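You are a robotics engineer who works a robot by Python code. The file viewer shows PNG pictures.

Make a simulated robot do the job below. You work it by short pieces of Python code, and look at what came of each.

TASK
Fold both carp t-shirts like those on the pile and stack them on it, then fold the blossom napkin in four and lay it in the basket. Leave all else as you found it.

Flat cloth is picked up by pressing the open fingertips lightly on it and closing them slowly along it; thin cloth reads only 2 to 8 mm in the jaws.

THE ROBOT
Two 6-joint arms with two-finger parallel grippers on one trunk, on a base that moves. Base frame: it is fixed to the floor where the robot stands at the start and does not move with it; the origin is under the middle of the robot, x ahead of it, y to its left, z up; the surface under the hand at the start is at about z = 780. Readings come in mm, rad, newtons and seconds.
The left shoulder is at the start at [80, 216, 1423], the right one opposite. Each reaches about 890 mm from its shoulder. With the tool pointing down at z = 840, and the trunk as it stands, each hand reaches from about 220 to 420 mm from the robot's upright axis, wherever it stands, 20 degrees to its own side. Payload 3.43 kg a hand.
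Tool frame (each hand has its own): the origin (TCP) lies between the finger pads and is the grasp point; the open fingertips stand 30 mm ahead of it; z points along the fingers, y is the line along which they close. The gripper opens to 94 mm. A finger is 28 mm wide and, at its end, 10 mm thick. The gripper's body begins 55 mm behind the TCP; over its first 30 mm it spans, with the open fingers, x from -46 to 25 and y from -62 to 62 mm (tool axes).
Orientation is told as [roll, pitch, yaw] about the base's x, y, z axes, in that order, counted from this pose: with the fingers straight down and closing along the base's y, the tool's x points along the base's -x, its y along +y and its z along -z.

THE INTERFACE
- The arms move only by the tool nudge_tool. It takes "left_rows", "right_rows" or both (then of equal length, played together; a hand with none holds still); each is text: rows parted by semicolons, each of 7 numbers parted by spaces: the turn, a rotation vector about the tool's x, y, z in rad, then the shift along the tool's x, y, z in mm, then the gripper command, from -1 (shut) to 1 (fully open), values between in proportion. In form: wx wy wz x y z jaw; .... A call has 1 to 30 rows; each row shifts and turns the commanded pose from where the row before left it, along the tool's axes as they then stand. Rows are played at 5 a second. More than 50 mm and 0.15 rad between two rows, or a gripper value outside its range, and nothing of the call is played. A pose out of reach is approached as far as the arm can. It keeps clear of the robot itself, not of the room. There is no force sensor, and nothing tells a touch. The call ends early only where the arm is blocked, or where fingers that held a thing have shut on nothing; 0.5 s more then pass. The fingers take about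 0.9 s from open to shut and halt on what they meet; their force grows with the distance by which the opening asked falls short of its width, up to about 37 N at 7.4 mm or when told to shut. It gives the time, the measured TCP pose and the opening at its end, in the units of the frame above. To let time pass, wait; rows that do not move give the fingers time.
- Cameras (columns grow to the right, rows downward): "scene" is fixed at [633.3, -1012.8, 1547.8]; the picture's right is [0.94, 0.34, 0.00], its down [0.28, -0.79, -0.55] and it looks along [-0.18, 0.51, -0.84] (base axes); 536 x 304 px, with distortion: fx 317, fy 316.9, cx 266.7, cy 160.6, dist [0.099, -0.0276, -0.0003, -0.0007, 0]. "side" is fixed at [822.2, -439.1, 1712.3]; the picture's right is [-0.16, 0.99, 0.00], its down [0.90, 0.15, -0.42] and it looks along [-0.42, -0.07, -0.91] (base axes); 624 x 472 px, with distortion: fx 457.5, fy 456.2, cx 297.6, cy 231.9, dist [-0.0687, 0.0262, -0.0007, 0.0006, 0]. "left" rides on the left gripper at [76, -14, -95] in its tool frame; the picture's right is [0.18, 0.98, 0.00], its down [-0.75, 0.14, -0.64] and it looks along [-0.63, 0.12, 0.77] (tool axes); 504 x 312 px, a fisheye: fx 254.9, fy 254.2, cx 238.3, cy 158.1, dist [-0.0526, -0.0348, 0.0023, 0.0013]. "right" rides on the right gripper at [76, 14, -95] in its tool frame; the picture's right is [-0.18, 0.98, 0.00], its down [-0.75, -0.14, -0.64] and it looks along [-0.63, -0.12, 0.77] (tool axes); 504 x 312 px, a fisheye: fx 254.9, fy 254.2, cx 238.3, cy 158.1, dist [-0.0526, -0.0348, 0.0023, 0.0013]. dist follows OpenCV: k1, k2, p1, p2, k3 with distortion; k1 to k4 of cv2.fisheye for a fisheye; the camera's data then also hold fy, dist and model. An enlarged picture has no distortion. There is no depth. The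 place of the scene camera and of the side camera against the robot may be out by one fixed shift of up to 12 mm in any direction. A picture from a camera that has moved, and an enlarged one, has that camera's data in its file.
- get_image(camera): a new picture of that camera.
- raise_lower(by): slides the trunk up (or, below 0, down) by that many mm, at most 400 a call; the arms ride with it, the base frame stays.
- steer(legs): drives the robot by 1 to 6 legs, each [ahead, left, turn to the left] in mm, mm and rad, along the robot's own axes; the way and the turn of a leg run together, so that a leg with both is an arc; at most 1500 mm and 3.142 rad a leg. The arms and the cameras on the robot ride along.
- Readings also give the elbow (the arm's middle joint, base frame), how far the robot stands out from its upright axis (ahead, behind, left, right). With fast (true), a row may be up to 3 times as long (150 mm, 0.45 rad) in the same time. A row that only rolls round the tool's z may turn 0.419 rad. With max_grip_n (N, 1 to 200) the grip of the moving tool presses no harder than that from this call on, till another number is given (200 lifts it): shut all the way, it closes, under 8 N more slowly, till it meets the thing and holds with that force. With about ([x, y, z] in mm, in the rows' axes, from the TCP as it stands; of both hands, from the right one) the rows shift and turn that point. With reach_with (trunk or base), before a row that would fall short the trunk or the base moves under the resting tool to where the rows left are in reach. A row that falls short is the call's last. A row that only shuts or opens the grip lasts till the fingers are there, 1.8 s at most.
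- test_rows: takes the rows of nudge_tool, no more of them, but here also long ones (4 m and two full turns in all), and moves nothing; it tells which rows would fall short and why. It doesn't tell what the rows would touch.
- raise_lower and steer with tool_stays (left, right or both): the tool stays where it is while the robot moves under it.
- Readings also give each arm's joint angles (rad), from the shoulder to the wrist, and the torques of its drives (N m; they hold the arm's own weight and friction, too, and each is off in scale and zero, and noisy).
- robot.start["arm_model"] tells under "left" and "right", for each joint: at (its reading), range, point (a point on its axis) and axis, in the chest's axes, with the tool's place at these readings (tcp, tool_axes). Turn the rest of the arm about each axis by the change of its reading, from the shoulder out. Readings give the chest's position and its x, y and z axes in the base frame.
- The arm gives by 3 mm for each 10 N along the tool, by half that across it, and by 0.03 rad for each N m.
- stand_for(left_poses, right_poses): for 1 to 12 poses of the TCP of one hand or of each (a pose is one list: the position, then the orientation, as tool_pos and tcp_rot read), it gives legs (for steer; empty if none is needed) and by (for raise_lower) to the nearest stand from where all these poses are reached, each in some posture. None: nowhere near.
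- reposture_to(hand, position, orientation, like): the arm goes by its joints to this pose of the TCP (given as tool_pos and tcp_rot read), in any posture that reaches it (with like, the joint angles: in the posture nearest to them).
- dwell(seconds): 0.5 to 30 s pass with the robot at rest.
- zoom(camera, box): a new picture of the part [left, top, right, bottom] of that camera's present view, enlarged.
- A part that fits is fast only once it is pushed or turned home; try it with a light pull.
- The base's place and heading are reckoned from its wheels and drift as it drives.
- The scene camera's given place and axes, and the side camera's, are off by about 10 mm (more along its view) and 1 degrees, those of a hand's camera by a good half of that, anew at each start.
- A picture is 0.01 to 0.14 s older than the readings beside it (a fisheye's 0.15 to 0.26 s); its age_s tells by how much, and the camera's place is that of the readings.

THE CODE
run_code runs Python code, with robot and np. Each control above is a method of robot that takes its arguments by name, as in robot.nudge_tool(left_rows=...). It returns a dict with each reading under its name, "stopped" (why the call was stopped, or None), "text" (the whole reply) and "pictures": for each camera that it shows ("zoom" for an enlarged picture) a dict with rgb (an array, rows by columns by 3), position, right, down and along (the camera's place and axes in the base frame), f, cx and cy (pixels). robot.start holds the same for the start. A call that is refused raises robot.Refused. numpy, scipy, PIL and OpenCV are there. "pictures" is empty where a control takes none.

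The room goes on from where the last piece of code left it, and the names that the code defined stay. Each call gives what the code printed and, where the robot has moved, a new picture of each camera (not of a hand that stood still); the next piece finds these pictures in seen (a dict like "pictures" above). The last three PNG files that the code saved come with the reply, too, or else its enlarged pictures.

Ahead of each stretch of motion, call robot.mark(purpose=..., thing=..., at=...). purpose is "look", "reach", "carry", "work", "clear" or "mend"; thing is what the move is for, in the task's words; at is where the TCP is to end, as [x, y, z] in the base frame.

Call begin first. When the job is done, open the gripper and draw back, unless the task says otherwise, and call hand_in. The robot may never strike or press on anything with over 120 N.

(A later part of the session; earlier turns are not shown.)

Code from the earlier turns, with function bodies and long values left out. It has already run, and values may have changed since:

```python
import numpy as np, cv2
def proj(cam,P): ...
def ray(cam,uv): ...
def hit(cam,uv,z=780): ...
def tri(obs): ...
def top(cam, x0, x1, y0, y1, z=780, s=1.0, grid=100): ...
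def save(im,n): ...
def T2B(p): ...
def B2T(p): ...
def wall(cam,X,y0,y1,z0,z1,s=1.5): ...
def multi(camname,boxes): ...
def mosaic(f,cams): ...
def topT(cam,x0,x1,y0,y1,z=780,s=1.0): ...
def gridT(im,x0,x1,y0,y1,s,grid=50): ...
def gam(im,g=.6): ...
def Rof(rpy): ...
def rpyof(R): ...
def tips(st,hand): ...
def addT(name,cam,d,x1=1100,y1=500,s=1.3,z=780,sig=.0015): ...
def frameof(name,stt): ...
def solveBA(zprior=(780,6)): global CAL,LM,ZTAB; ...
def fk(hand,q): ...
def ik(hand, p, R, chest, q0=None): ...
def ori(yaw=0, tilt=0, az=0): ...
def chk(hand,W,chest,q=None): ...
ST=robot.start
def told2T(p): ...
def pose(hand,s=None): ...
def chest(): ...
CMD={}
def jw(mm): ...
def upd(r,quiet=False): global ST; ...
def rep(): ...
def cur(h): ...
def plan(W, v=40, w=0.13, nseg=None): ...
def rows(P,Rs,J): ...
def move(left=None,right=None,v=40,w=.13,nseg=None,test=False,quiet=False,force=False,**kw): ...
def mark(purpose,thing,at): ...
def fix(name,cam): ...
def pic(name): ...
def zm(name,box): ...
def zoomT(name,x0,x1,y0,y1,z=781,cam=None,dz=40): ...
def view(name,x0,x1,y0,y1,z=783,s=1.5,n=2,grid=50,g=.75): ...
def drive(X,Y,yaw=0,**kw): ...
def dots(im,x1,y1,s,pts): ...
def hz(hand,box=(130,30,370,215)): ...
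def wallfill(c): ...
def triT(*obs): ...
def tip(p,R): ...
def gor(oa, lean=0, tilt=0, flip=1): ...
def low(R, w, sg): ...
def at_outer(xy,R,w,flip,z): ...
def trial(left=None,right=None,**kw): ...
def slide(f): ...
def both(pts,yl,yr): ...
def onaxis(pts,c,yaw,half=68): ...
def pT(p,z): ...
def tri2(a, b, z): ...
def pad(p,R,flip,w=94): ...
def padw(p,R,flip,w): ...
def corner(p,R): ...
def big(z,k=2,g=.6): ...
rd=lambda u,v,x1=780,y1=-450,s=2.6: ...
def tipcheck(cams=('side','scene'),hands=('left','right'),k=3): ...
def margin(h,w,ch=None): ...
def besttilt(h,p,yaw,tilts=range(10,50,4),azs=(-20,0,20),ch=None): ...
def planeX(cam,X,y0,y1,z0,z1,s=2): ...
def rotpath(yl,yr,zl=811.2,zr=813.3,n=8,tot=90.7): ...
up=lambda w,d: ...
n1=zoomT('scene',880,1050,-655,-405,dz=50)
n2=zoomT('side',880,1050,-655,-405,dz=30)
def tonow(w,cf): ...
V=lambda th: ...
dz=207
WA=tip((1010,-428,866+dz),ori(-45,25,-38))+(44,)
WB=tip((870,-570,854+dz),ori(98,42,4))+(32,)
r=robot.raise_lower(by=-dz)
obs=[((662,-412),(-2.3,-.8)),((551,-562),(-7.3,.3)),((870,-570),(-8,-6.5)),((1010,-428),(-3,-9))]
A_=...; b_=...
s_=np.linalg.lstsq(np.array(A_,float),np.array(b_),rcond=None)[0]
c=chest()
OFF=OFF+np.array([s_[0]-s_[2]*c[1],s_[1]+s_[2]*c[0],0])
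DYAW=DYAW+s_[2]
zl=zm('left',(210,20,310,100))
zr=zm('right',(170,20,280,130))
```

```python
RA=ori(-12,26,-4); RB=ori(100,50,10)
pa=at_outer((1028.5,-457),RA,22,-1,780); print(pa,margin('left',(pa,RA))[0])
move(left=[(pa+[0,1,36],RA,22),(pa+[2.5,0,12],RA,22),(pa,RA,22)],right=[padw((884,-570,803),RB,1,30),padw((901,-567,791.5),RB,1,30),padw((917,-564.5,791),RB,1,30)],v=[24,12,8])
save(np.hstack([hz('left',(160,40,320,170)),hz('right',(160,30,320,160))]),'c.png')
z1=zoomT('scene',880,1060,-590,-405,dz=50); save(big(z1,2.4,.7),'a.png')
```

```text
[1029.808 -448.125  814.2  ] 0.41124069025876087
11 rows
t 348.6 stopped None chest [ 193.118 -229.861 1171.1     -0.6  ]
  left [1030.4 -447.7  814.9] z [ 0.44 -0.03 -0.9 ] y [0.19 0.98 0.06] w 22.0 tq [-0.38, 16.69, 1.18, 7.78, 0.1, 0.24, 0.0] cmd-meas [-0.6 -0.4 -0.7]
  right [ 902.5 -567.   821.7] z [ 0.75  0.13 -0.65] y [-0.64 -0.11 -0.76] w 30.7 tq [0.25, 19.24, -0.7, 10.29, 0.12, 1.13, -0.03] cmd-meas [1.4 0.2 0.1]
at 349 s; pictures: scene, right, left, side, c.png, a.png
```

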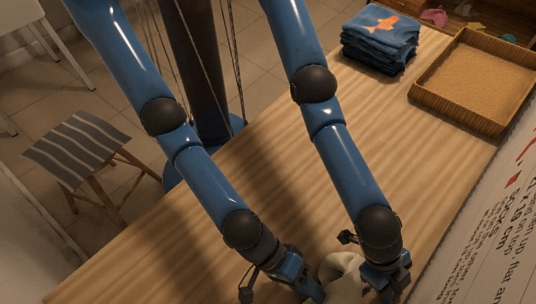

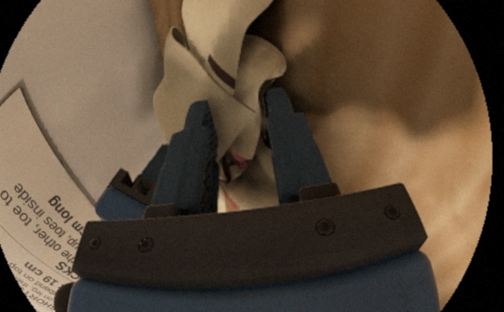

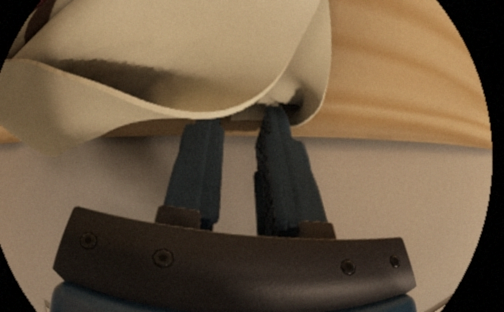

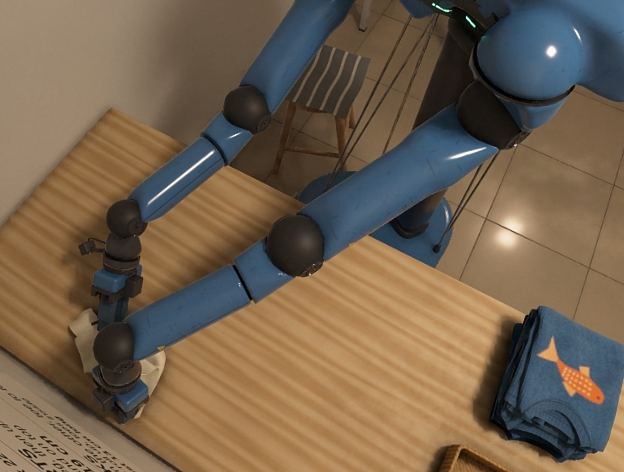

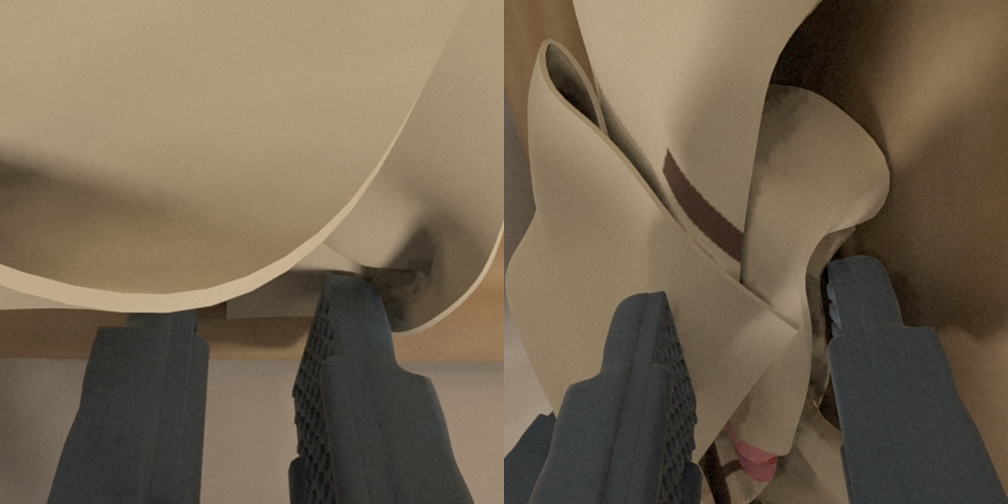

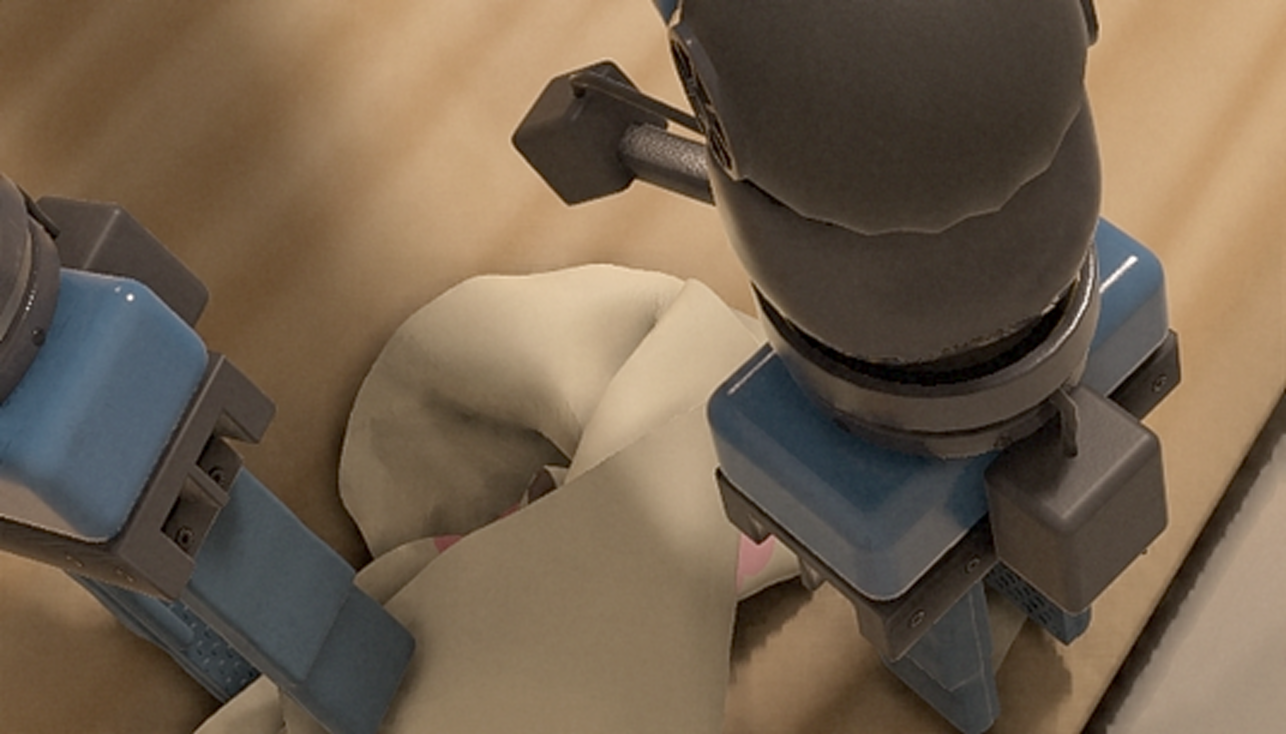

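```python
zr=zm('right',(210,60,290,140)); im=big(zr,1.8,.65)
p,R=pose('right')
def tp(x,y,z): return proj(zr,T2B(p+R@np.array([x,y,z])))*1.8
for x,col in((14,(255,0,0)),(5,(255,255,0)),(-14,(0,255,255))):
    for z in (30,20,10):
        a_,b_=tp(x,15,z),tp(x,-2,z)
        if x==5 or z==30: cv2.line(im,tuple(a_.astype(int).tolist()),tuple(b_.astype(int).tolist()),col,1); cv2.putText(im,'x%d z%d'%(x,z),tuple((a_+[4,0]).astype(int).tolist()),0,.45,col,1)
save(im,'a.png')
z2=zoomT('side',885,945,-610,-520,dz=30); save(big(z2,1.5,.7),'b.png')
```

```text
at 349 s; pictures: a.png, b.png
```

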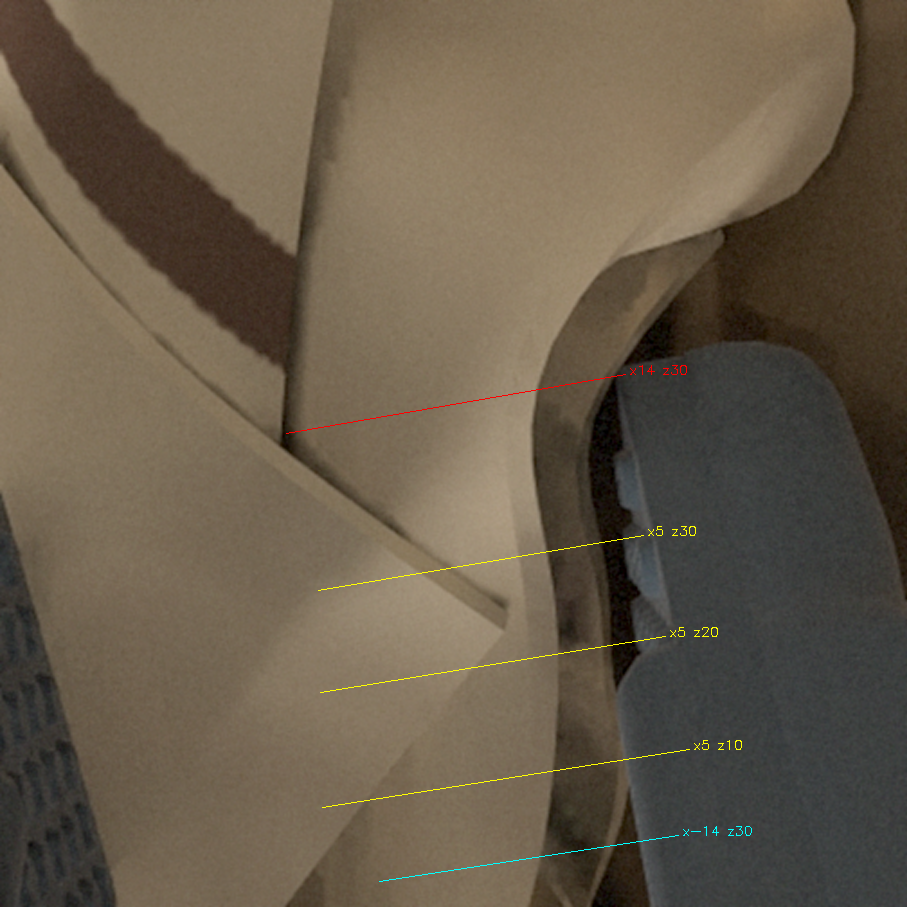

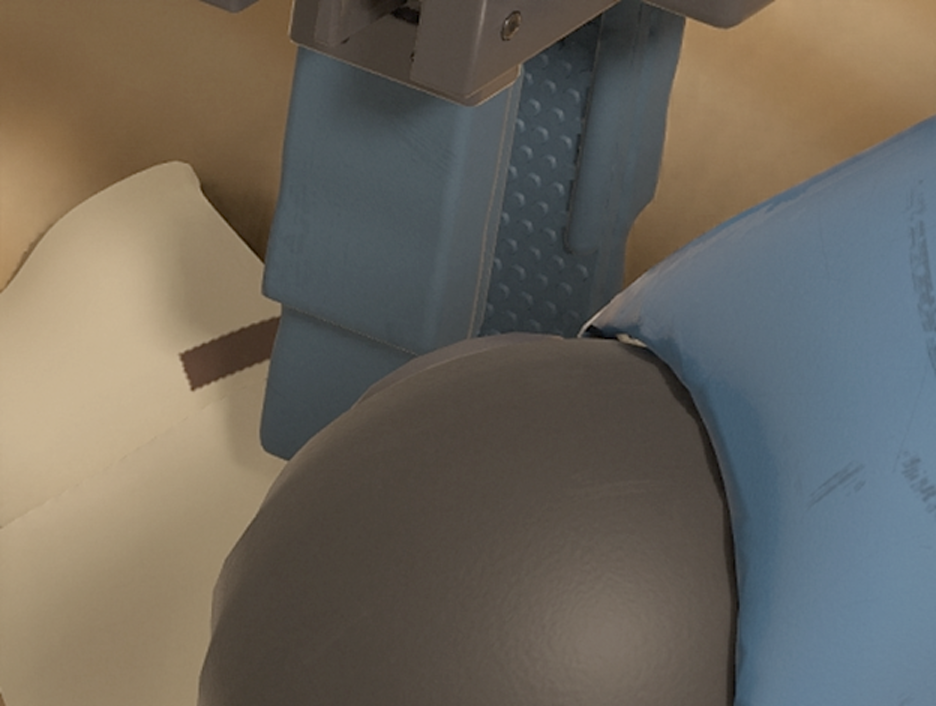

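```python
x0,x1,y0,y1=880,1000,-660,-510
z2=zoomT('side',x0,x1,y0,y1,dz=30); z1=zoomT('scene',x0,x1,y0,y1,dz=30)
f=lambda c:gridT(gam(topT(c,x0,x1,y0,y1,797,4),.7),x0,x1,y0,y1,4,20)
save(np.vstack([np.hstack([f(n2),f(z2)]),np.hstack([f(n1),f(z1)])]),'a.png')
cam=zr; d=np.array([505,625])/1.8
ray=cam['along']+cam['right']*(d[0]-cam['cx'])/cam['f']+cam['down']*(d[1]-cam['cy'])/cam['f']
o=B2T(cam['position']); dv=B2T(cam['position']+ray)-o
for z in (804,802,800,798,796,794):
    q=o+dv*(z-o[2])/dv[2]; print(q.round(1),(R.T@(q-p)).round(1))
```

```text
[ 910.3 -568.4  804. ] [ 2.7  8.7 17.1]
[ 912.3 -566.   802. ] [ 0.7  8.6 20.2]
[ 914.3 -563.6  800. ] [-1.4  8.6 23.4]
[ 916.3 -561.2  798. ] [-3.4  8.6 26.5]
[ 918.3 -558.8  796. ] [-5.4  8.6 29.6]
[ 920.3 -556.4  794. ] [-7.4  8.6 32.7]
at 349 s; pictures: a.png
```

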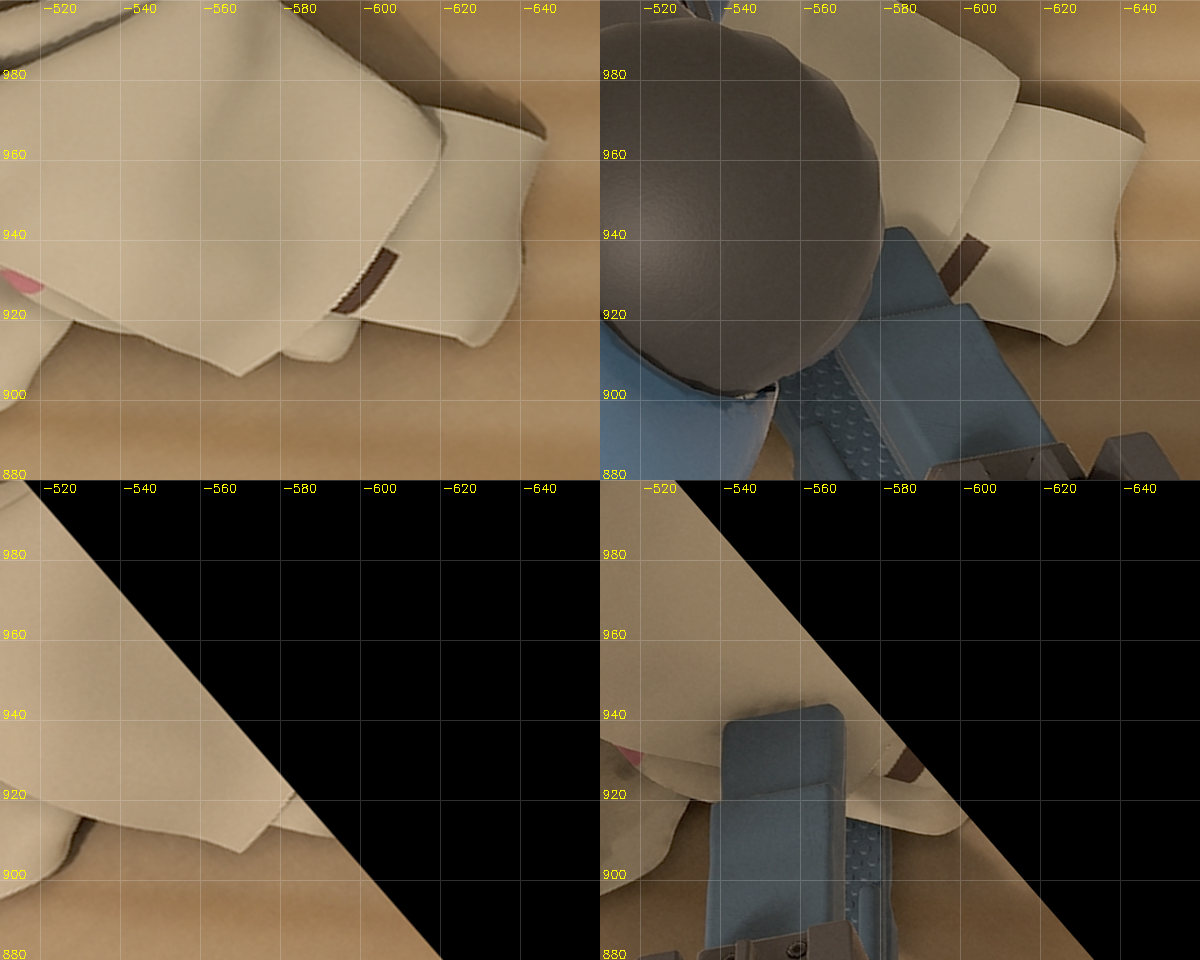

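```python
mark('work','blossom napkin',(890,-568,830))
pB,_=cur('right'); ya=RA[:,1]
move(left=[(pa+9.5*ya+[0,0,.3],RA,0)]*2,right=[(pB+[-18,-4,-3.5],RB,30)]*2,nseg=[5,1])
zr=zm('right',(180,40,300,160)); save(big(zr,1.6,.65),'a.png')
z1=zoomT('scene',x0,x1,y0,y1,dz=30); z2=zoomT('side',x0,x1,y0,y1,dz=30); save(np.hstack([f(z1),f(z2)]),'b.png')
save(hz('left',(160,40,320,170)),'c.png')
```

```text
6 rows
t 350.6 stopped None chest [ 192.92  -229.614 1171.1     -0.6  ]
  left [1031.1 -438.6  815.3] z [ 0.44 -0.03 -0.9 ] y [0.19 0.98 0.06] w 1.9 tq [0.67, 17.1, 0.96, 7.84, -0.14, 0.35, 0.03] cmd-meas [ 0.6 -0.2 -0.2]
  right [ 884.7 -571.   819. ] z [ 0.75  0.13 -0.65] y [-0.64 -0.11 -0.76] w 30.4 tq [0.44, 16.8, -0.82, 8.66, -0.01, 0.8, -0.14] cmd-meas [ 1.1  0.2 -0.7]
at 351 s; pictures: scene, right, left, side, a.png, b.png, c.png
```

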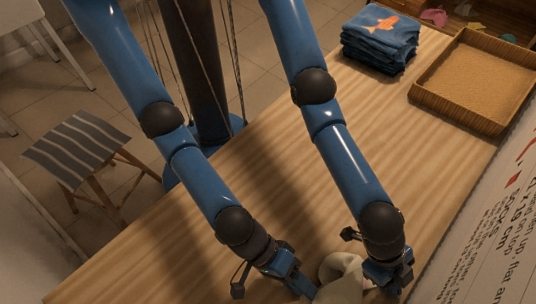

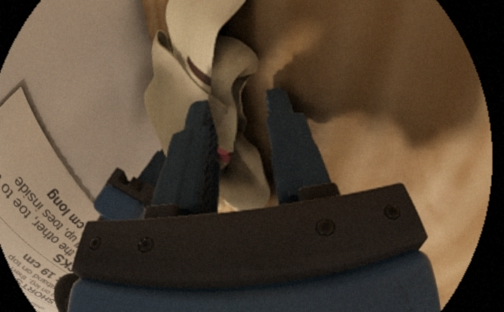

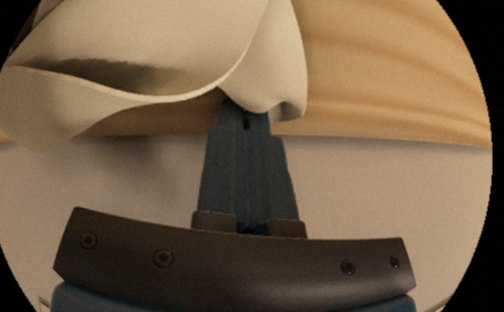

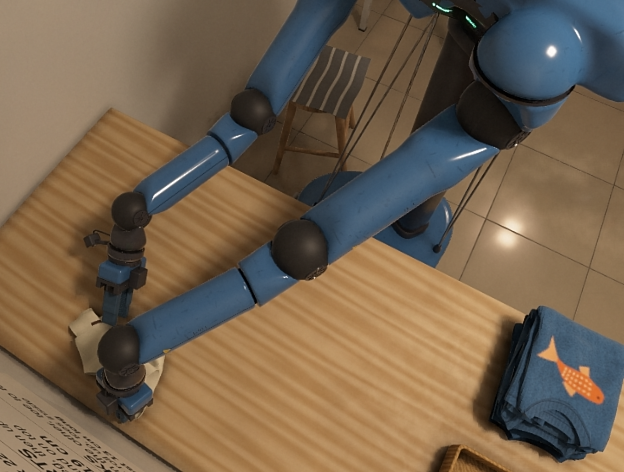

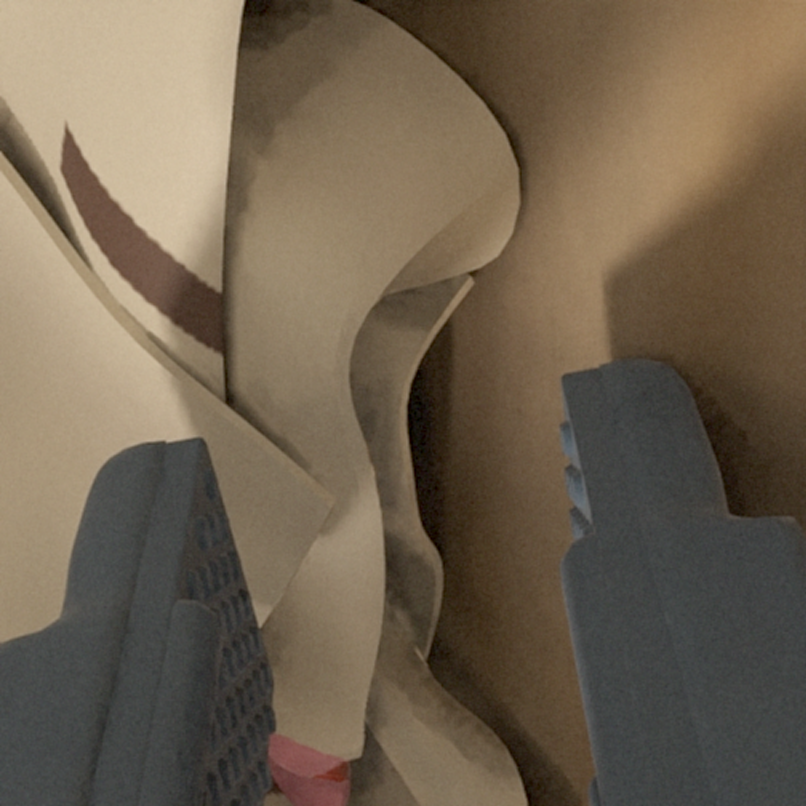

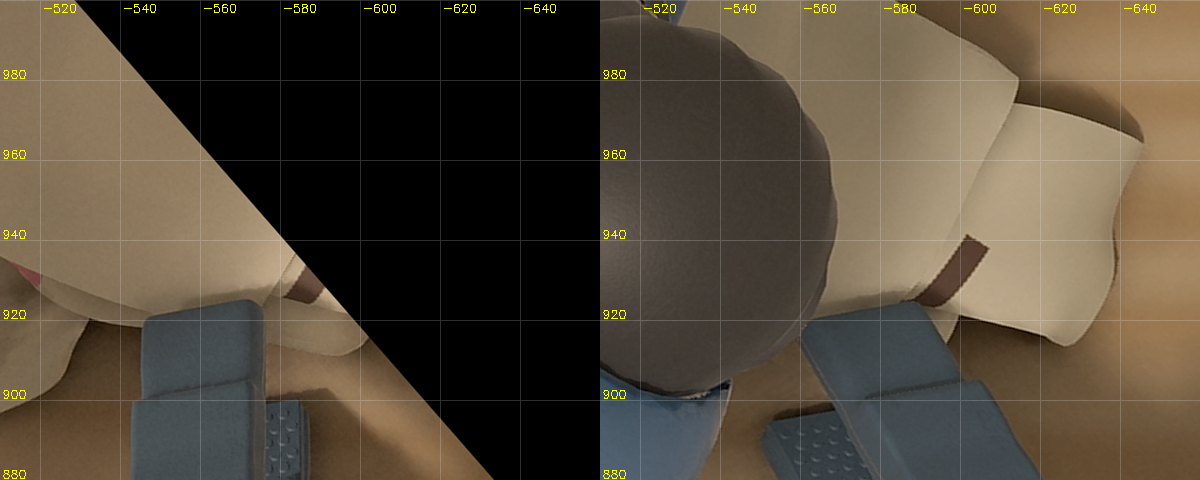

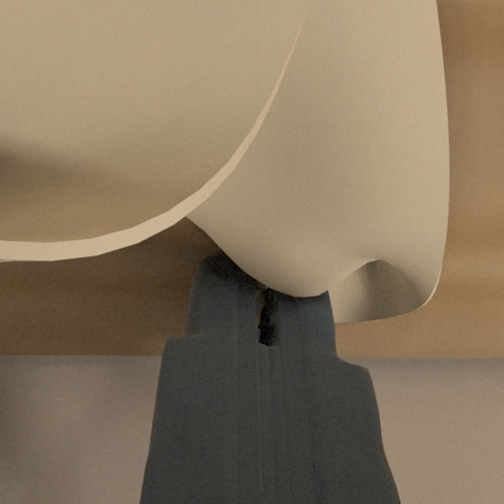

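```python
print('corner',triT((cam,np.array([505,625])/1.8),(zr,np.array([335,502])/1.6)))
print('cross',triT((cam,np.array([285,443])/1.8),(zr,np.array([228,402])/1.6)))
print('branch',triT((z2,proj(z2,pT((941,-602),797))),(zr,np.array([66,122])/1.6)))
# flap edge B->loop: intersect right-camera rays with the plane through the side camera and the edge line
e1,e2=pT((927,-586),797),pT((972,-611),797); nrm=np.cross(e1-z2['position'],e2-z2['position'])
for uv in ((335,502),(280,452),(228,402),(150,337),(90,265),(0,150)):
    d=np.array(uv)/1.6; ray=zr['along']+zr['right']*(d[0]-zr['cx'])/zr['f']+zr['down']*(d[1]-zr['cy'])/zr['f']
    t=np.dot(z2['position']-zr['position'],nrm)/np.dot(ray,nrm); print(uv,B2T(zr['position']+t*ray).round(1))
p,R=pose('right'); print('upper tip',(p+R@[0,-15.2,30]).round(1),'lower',(p+R@[0,15.2,30]).round(1))
```

```text
Traceback (most recent call last):
  File "code141", line 1, in <module>
    print('corner',triT((cam,np.array([505,625])/1.8),(zr,np.array([335,502])/1.6)))
                   ~~~~^^^^^^^^^^^^^^^^^^^^^^^^^^^^^^^^^^^^^^^^^^^^^^^^^^^^^^^^^^^^
  File "code17", line 3, in triT
    P,e=tri(obs); return B2T(P),e
        ~~~^^^^^
  File "code2", line 33, in tri
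    d=ray(cam,uv)[0]; M=np.eye(3)-np.outer(d,d); A+=M; b+=M@cam['position'];L.append((M,cam['position']))
      ~~~^^^^^^^^
TypeError: 'numpy.ndarray' object is not callable
at 351 s; pictures: none, as the robot has not moved
```

```python
import linecache,re
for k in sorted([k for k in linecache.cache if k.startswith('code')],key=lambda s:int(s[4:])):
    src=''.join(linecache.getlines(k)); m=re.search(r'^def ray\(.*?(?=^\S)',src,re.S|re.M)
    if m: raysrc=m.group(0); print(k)
print(raysrc); exec(raysrc)
print('corner',triT((cam,np.array([505,625])/1.8),(zr,np.array([335,502])/1.6)))
print('cross',triT((cam,np.array([285,443])/1.8),(zr,np.array([228,402])/1.6)))
print('branch',triT((z2,proj(z2,pT((941,-602),797))),(zr,np.array([66,122])/1.6)))
e1,e2=pT((927,-586),797),pT((972,-611),797); nrm=np.cross(e1-z2['position'],e2-z2['position'])
for uv in ((335,502),(280,452),(228,402),(150,337),(90,265),(0,150)):
    rr=ray(zr,np.array(uv)/1.6)[0]
    t=np.dot(z2['position']-zr['position'],nrm)/np.dot(rr,nrm); print(uv,B2T(zr['position']+t*rr).round(1))
p,R=pose('right'); print('upper tip',(p+R@[0,-15.2,30]).round(1),'lower',(p+R@[0,15.2,30]).round(1))
```

```text
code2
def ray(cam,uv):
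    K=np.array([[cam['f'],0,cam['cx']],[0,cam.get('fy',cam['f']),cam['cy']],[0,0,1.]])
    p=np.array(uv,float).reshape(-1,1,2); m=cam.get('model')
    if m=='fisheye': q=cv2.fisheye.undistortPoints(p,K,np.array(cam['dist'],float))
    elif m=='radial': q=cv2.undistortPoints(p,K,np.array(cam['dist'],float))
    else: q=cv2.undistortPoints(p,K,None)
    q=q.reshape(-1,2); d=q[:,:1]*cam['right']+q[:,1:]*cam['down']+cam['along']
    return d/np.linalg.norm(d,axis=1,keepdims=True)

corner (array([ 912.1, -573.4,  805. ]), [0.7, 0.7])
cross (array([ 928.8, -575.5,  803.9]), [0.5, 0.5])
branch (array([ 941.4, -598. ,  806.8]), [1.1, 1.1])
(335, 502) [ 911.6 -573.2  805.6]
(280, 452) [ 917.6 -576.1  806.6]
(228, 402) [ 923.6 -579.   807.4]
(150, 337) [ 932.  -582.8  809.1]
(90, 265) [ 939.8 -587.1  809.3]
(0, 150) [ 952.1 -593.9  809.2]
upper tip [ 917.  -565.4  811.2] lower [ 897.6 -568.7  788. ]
at 351 s; pictures: none, as the robot has not moved
```

```python
RB=ori(100,41,10)
move(right=[padw((924,-568,813),ori(100,45,10),-1,27),padw((931,-568,805.5),RB,-1,26),padw((910,-572,805),RB,-1,26)],nseg=[2,2,4])
zr=zm('right',(180,40,300,160)); save(big(zr,1.6,.65),'a.png')
z1=zoomT('scene',x0,x1,y0,y1,dz=30); z2=zoomT('side',x0,x1,y0,y1,dz=30); save(np.hstack([f(z1),f(z2)]),'b.png')
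```

```text
8 rows
t 352.7 stopped None chest [ 192.964 -230.024 1171.1     -0.6  ]
  left [1031.1 -438.8  815.2] z [ 0.44 -0.03 -0.9 ] y [0.19 0.98 0.06] w 1.9 tq [0.32, 16.29, 0.98, 8.28, 0.03, 0.24, -0.01] cmd-meas [ 0.5 -0.  -0.1]
  right [ 879.  -577.9  819.1] z [ 0.65  0.11 -0.75] y [-0.74 -0.13 -0.66] w 27.3 tq [-0.4, 19.73, -0.44, 9.67, 0.21, 1.23, -0.11] cmd-meas [2.  0.8 0. ]
at 353 s; pictures: scene, right, side, a.png, b.png
```

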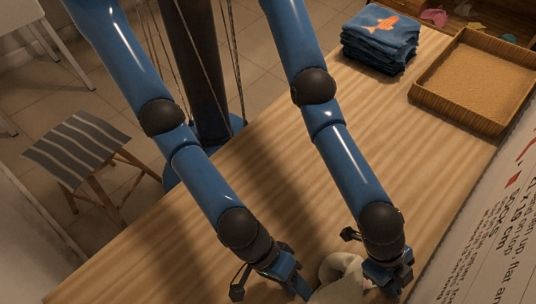

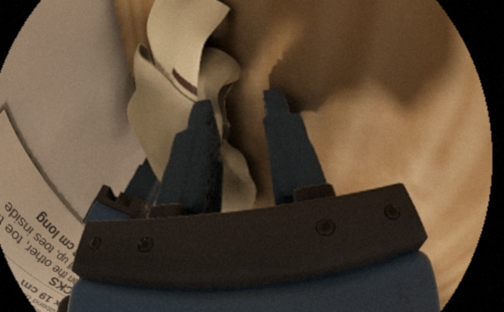

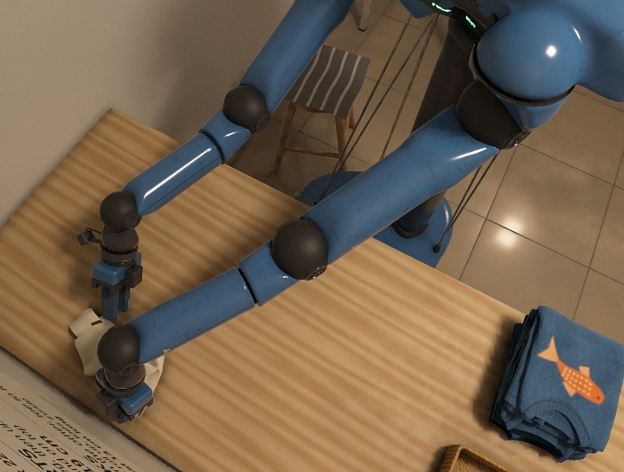

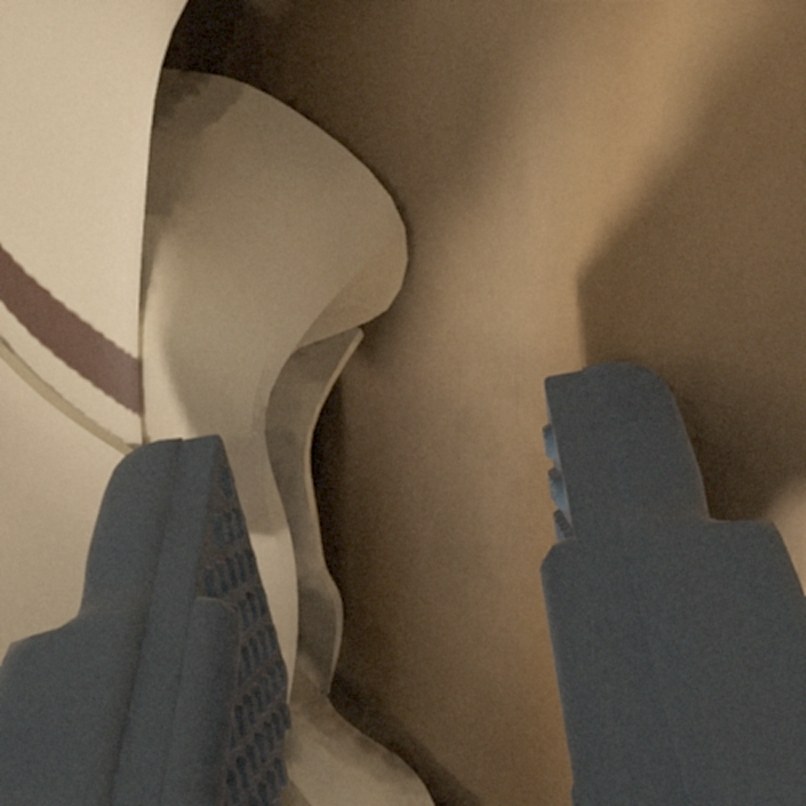

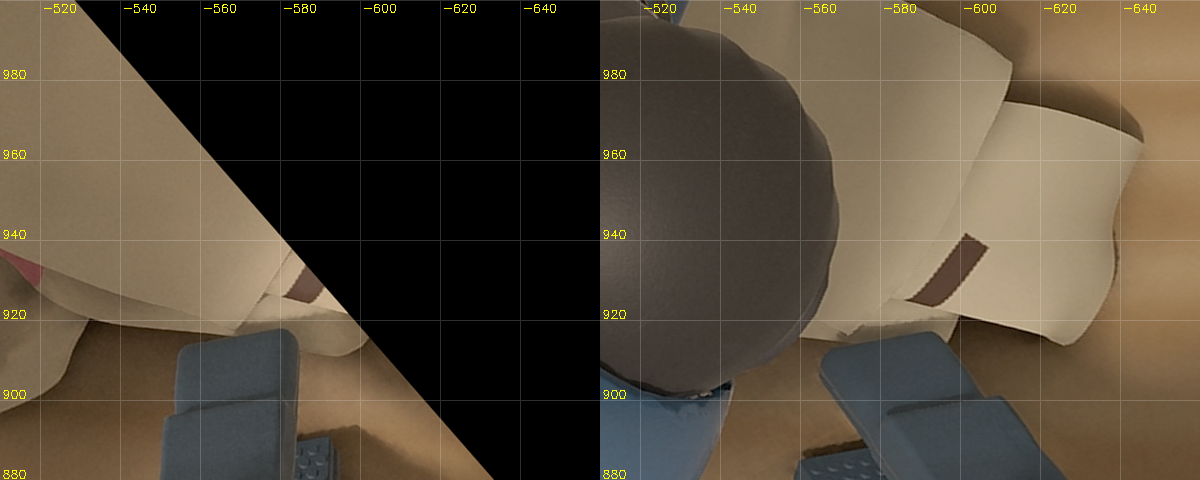

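```python
z1=zoomT('scene',905,935,-590,-550,z=795,dz=10); z2=zoomT('side',905,935,-590,-550,z=795,dz=10)
if z1 is None or z2 is None: print('small')
cs=pic('side');cc=pic('scene')
def zc_at(name,c0,P,w):
    H,W=c0['rgb'].shape[:2]; uv=proj(c0,T2B(np.array(P,float))); h=w*H/W
    l=np.clip(uv[0]-w/2,0,W-w); t=np.clip(uv[1]-h/2,0,H-h); return zm(name,(l,t,l+w,t+h))
z1=zc_at('scene',cc,(917,-569,802),70); z2=zc_at('side',cs,(917,-569,802),70)
save(big(z1,2,.9),'a.png'); save(big(z2,1.6,.9),'b.png')
```

```text
at 353 s; pictures: a.png, b.png
```

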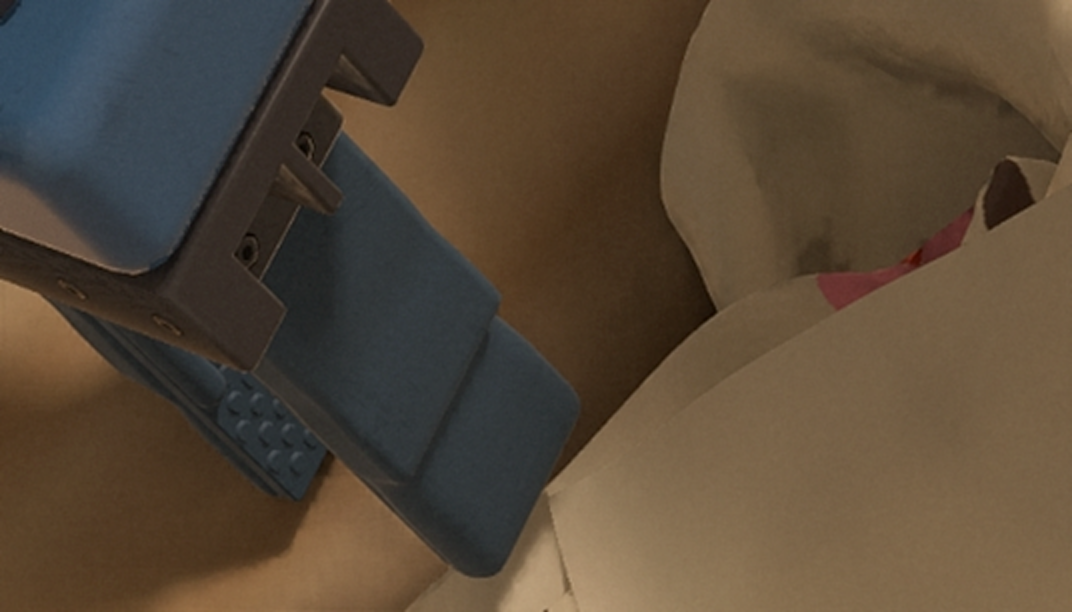

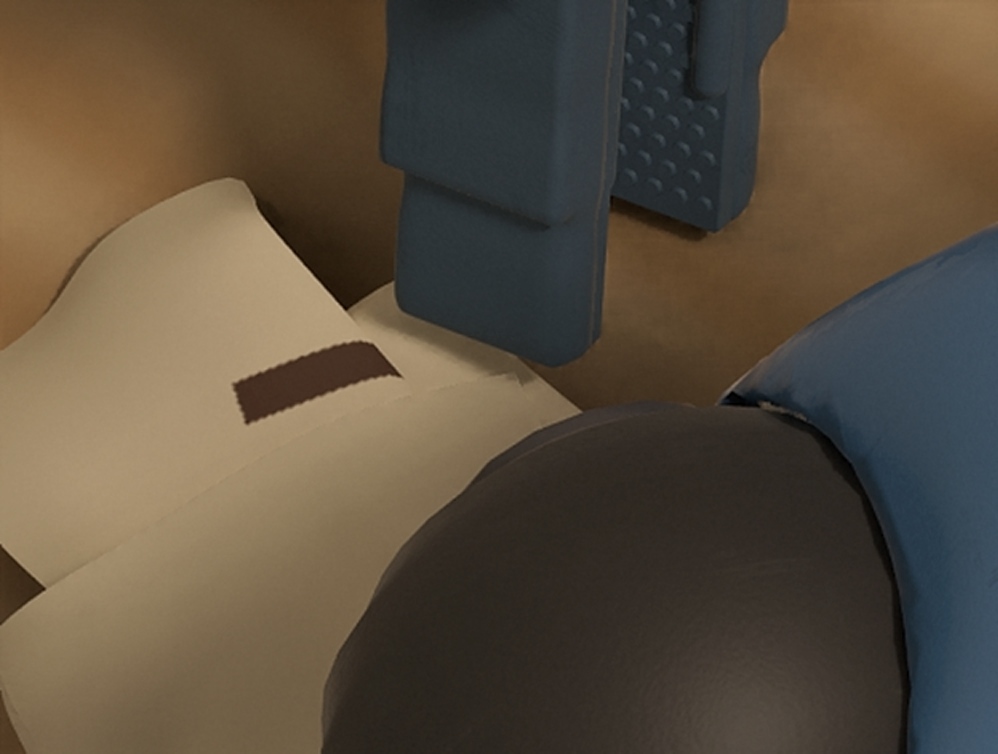

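```python
Bc,e=triT((z1,np.array([548,494])/2),(z2,np.array([517,375])/1.6)); print(Bc,e)
RB=ori(100,56,10); ub=np.array([np.cos(np.radians(10)),np.sin(np.radians(10)),0])
move(right=[padw(Bc-18*ub+[0,0,-3],ori(100,52,10),1,26),padw(Bc-3.5*ub+[0,0,-3.5],RB,1,26)],nseg=[2,3])
zr=zm('right',(215,65,295,145)); im=big(zr,1.8,.65); p,R=pose('right')
for x,col in((14,(255,0,0)),(0,(255,255,0)),(-14,(0,255,255))):
    for z in (30,20):
        a_,b_=tp(x,13.5,z),tp(x,3.5,z)
        if x==0 or z==30: cv2.line(im,tuple(a_.astype(int).tolist()),tuple(b_.astype(int).tolist()),col,1); cv2.putText(im,'x%d z%d'%(x,z),tuple((a_+[4,0]).astype(int).tolist()),0,.45,col,1)
cv2.circle(im,tuple((proj(zr,T2B(Bc))*1.8).astype(int).tolist()),5,(0,255,0),1)
save(im,'a.png'); print((p+R@[0,ST['right_gripper_width']/2,30]).round(1))
```

```text
[ 916.8 -569.1  801.4] [0.4, 0.4]
5 rows
t 353.9 stopped None chest [ 193.118 -229.861 1171.1     -0.6  ]
  left [1031.2 -438.7  815.2] z [ 0.44 -0.03 -0.9 ] y [0.19 0.98 0.06] w 1.9 tq [0.44, 16.84, 0.84, 7.98, 0.02, 0.26, 0.0] cmd-meas [ 0.4 -0.1 -0.1]
  right [ 894.  -573.2  825.9] z [ 0.81  0.14 -0.56] y [-0.55 -0.1  -0.83] w 27.3 tq [-0.52, 18.35, -0.68, 10.25, 0.17, 1.23, -0.04] cmd-meas [ 2.   0.4 -0.4]
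[ 910.9 -570.2  797.7]
at 354 s; pictures: scene, right, side, a.png
```

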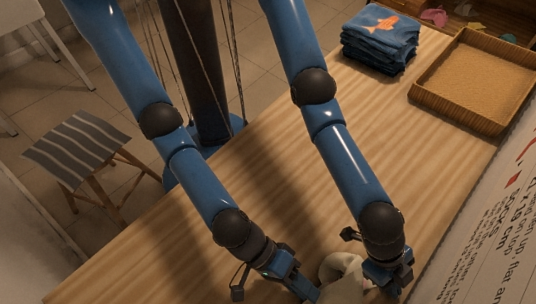

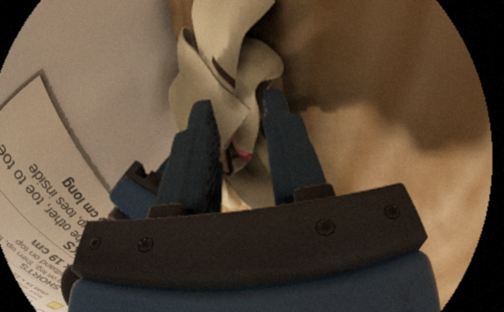

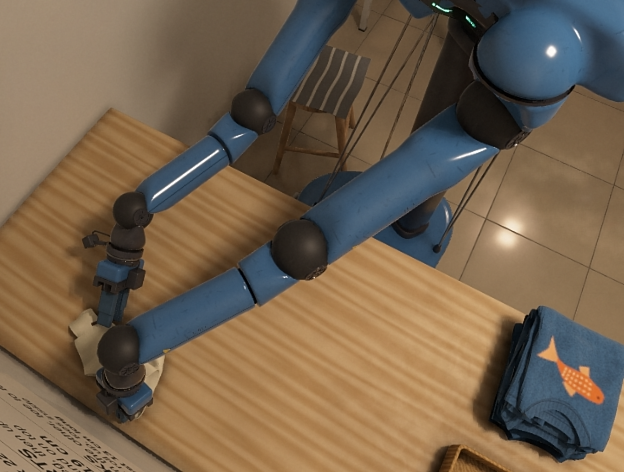

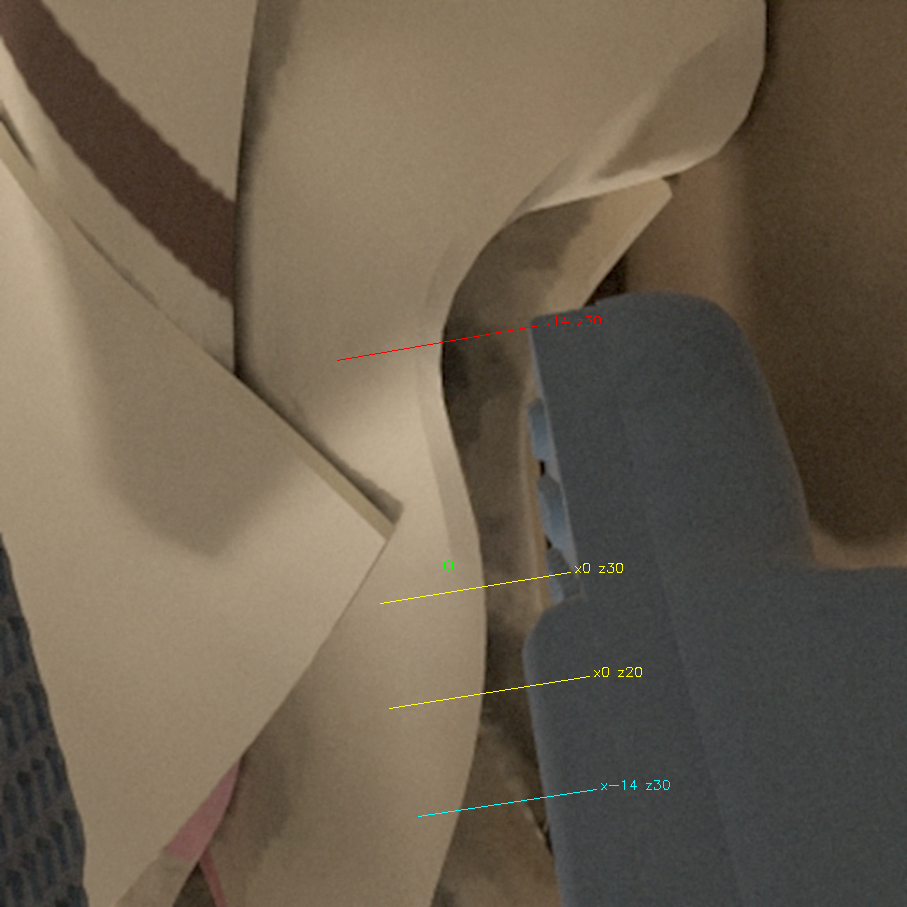

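```python
z1=zc_at('scene',cc,(912,-569,802),70); z2=zc_at('side',cs,(912,-569,802),70)
w=ST['right_gripper_width']/2
for z,k,nm in((z1,2,'a.png'),(z2,1.6,'b.png')):
    im=big(z,k,.8)
    for sg in(-1,1):
        q=proj(z,T2B(np.array([p+R@np.array([x,sg*y,30]) for x,y in ((-14,w),(14,w),(14,w+10),(-14,w+10))])))*k
        cv2.polylines(im,[q.round().astype(np.int32)],True,(255,0,0),1)
    cv2.circle(im,tuple((proj(z,T2B(Bc))*k).astype(int).tolist()),5,(0,255,0),1); save(im,nm)
```

```text
at 354 s; pictures: a.png, b.png
```

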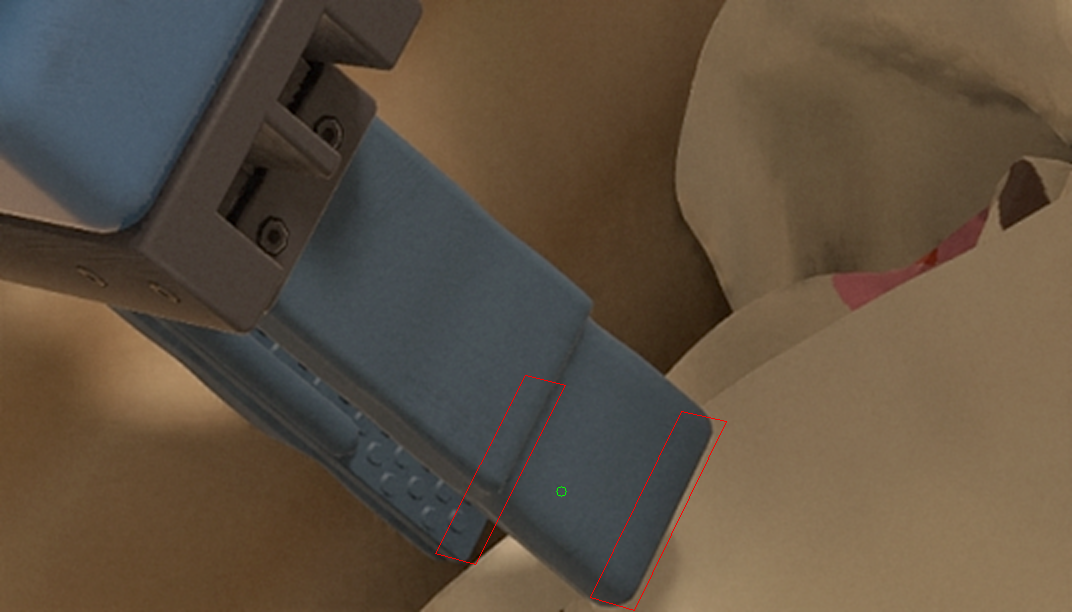

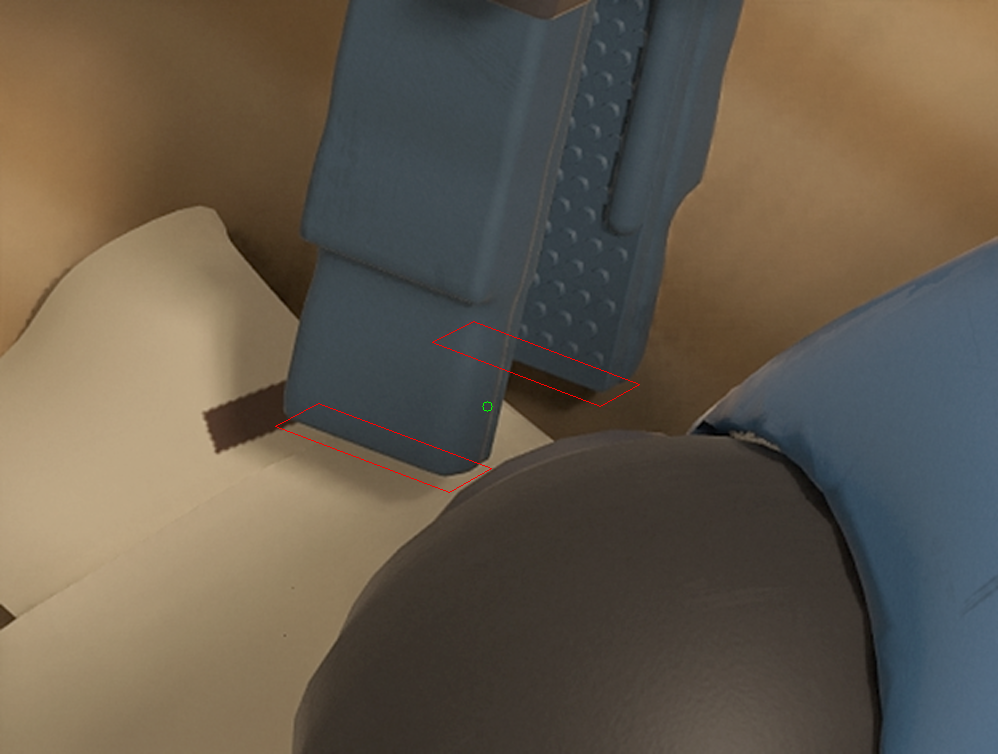

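```python
for P_,yaw in (((1030,-420,830),0),((985,-370,880),25),((930,-330,915),45),((880,-308,925),60)):
    print(P_,[(t,az,round(margin('left',tip(P_,ori(yaw,t,az)))[0],2)) for t in (26,36,46) for az in (-10,-35)])
```

```text
(1030, -420, 830) [(26, -10, np.float64(0.57)), (26, -35, np.float64(0.57)), (36, -10, np.float64(0.67)), (36, -35, np.float64(0.68)), (46, -10, np.float64(0.82)), (46, -35, np.float64(0.84))]
(985, -370, 880) [(26, -10, np.float64(0.27)), (26, -35, np.float64(0.27)), (36, -10, np.float64(0.4)), (36, -35, np.float64(0.41)), (46, -10, np.float64(0.57)), (46, -35, np.float64(0.58))]
(930, -330, 915) [(26, -10, np.float64(0.04)), (26, -35, np.float64(0.04)), (36, -10, np.float64(0.18)), (36, -35, np.float64(0.19)), (46, -10, np.float64(0.37)), (46, -35, np.float64(0.37))]
(880, -308, 925) [(26, -10, np.float64(-0.19)), (26, -35, np.float64(-0.19)), (36, -10, np.float64(0.06)), (36, -35, np.float64(0.06)), (46, -10, np.float64(0.25)), (46, -35, np.float64(0.25))]
at 354 s; pictures: none, as the robot has not moved
```

```python
mark('work','blossom napkin',(862,-305,945))
pB,_=cur('right')
move(left=[tip((1032,-425,822),ori(-6,28,-8)),tip((985,-372,880),ori(18,36,-14)),tip((930,-334,912),ori(36,42,-18)),tip((888,-316,920),ori(48,46,-20))],
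     right=[(pB+[-6,-1,1],RB,27),(pB+[-16,-3,4],RB,30),(pB+[-22,-4,6],RB,30),(pB+[-24,-4,6],RB,30)],v=[20,26,24,14],w=.14)
z1=zoomT('scene',860,1060,-600,-300,dz=130); save(big(z1,2,.7),'a.png')
z2=zoomT('side',860,1060,-660,-300,dz=100); save(big(z2,1.6,.7),'b.png')
zr=zm('right',(130,10,370,200)); save(big(zr,1.8,.65),'c.png')
```

```text
14 rows
t 357.8 stopped None chest [ 193.597 -230.005 1171.1     -0.6  ]
  left [ 866.9 -308.5  941.8] z [ 0.67 -0.24 -0.7 ] y [-0.48  0.57 -0.66] w 1.9 tq [0.68, 11.58, 0.99, 7.5, -0.04, 0.82, 0.03] cmd-meas [ 0.8 -0.2 -1. ]
  right [ 870.6 -577.1  831.6] z [ 0.81  0.14 -0.56] y [-0.55 -0.1  -0.83] w 30.4 tq [-0.31, 18.25, -0.77, 10.08, 0.18, 1.22, -0.04] cmd-meas [ 1.4  0.3 -0.1]
at 358 s; pictures: scene, right, left, side, a.png, b.png, c.png
```

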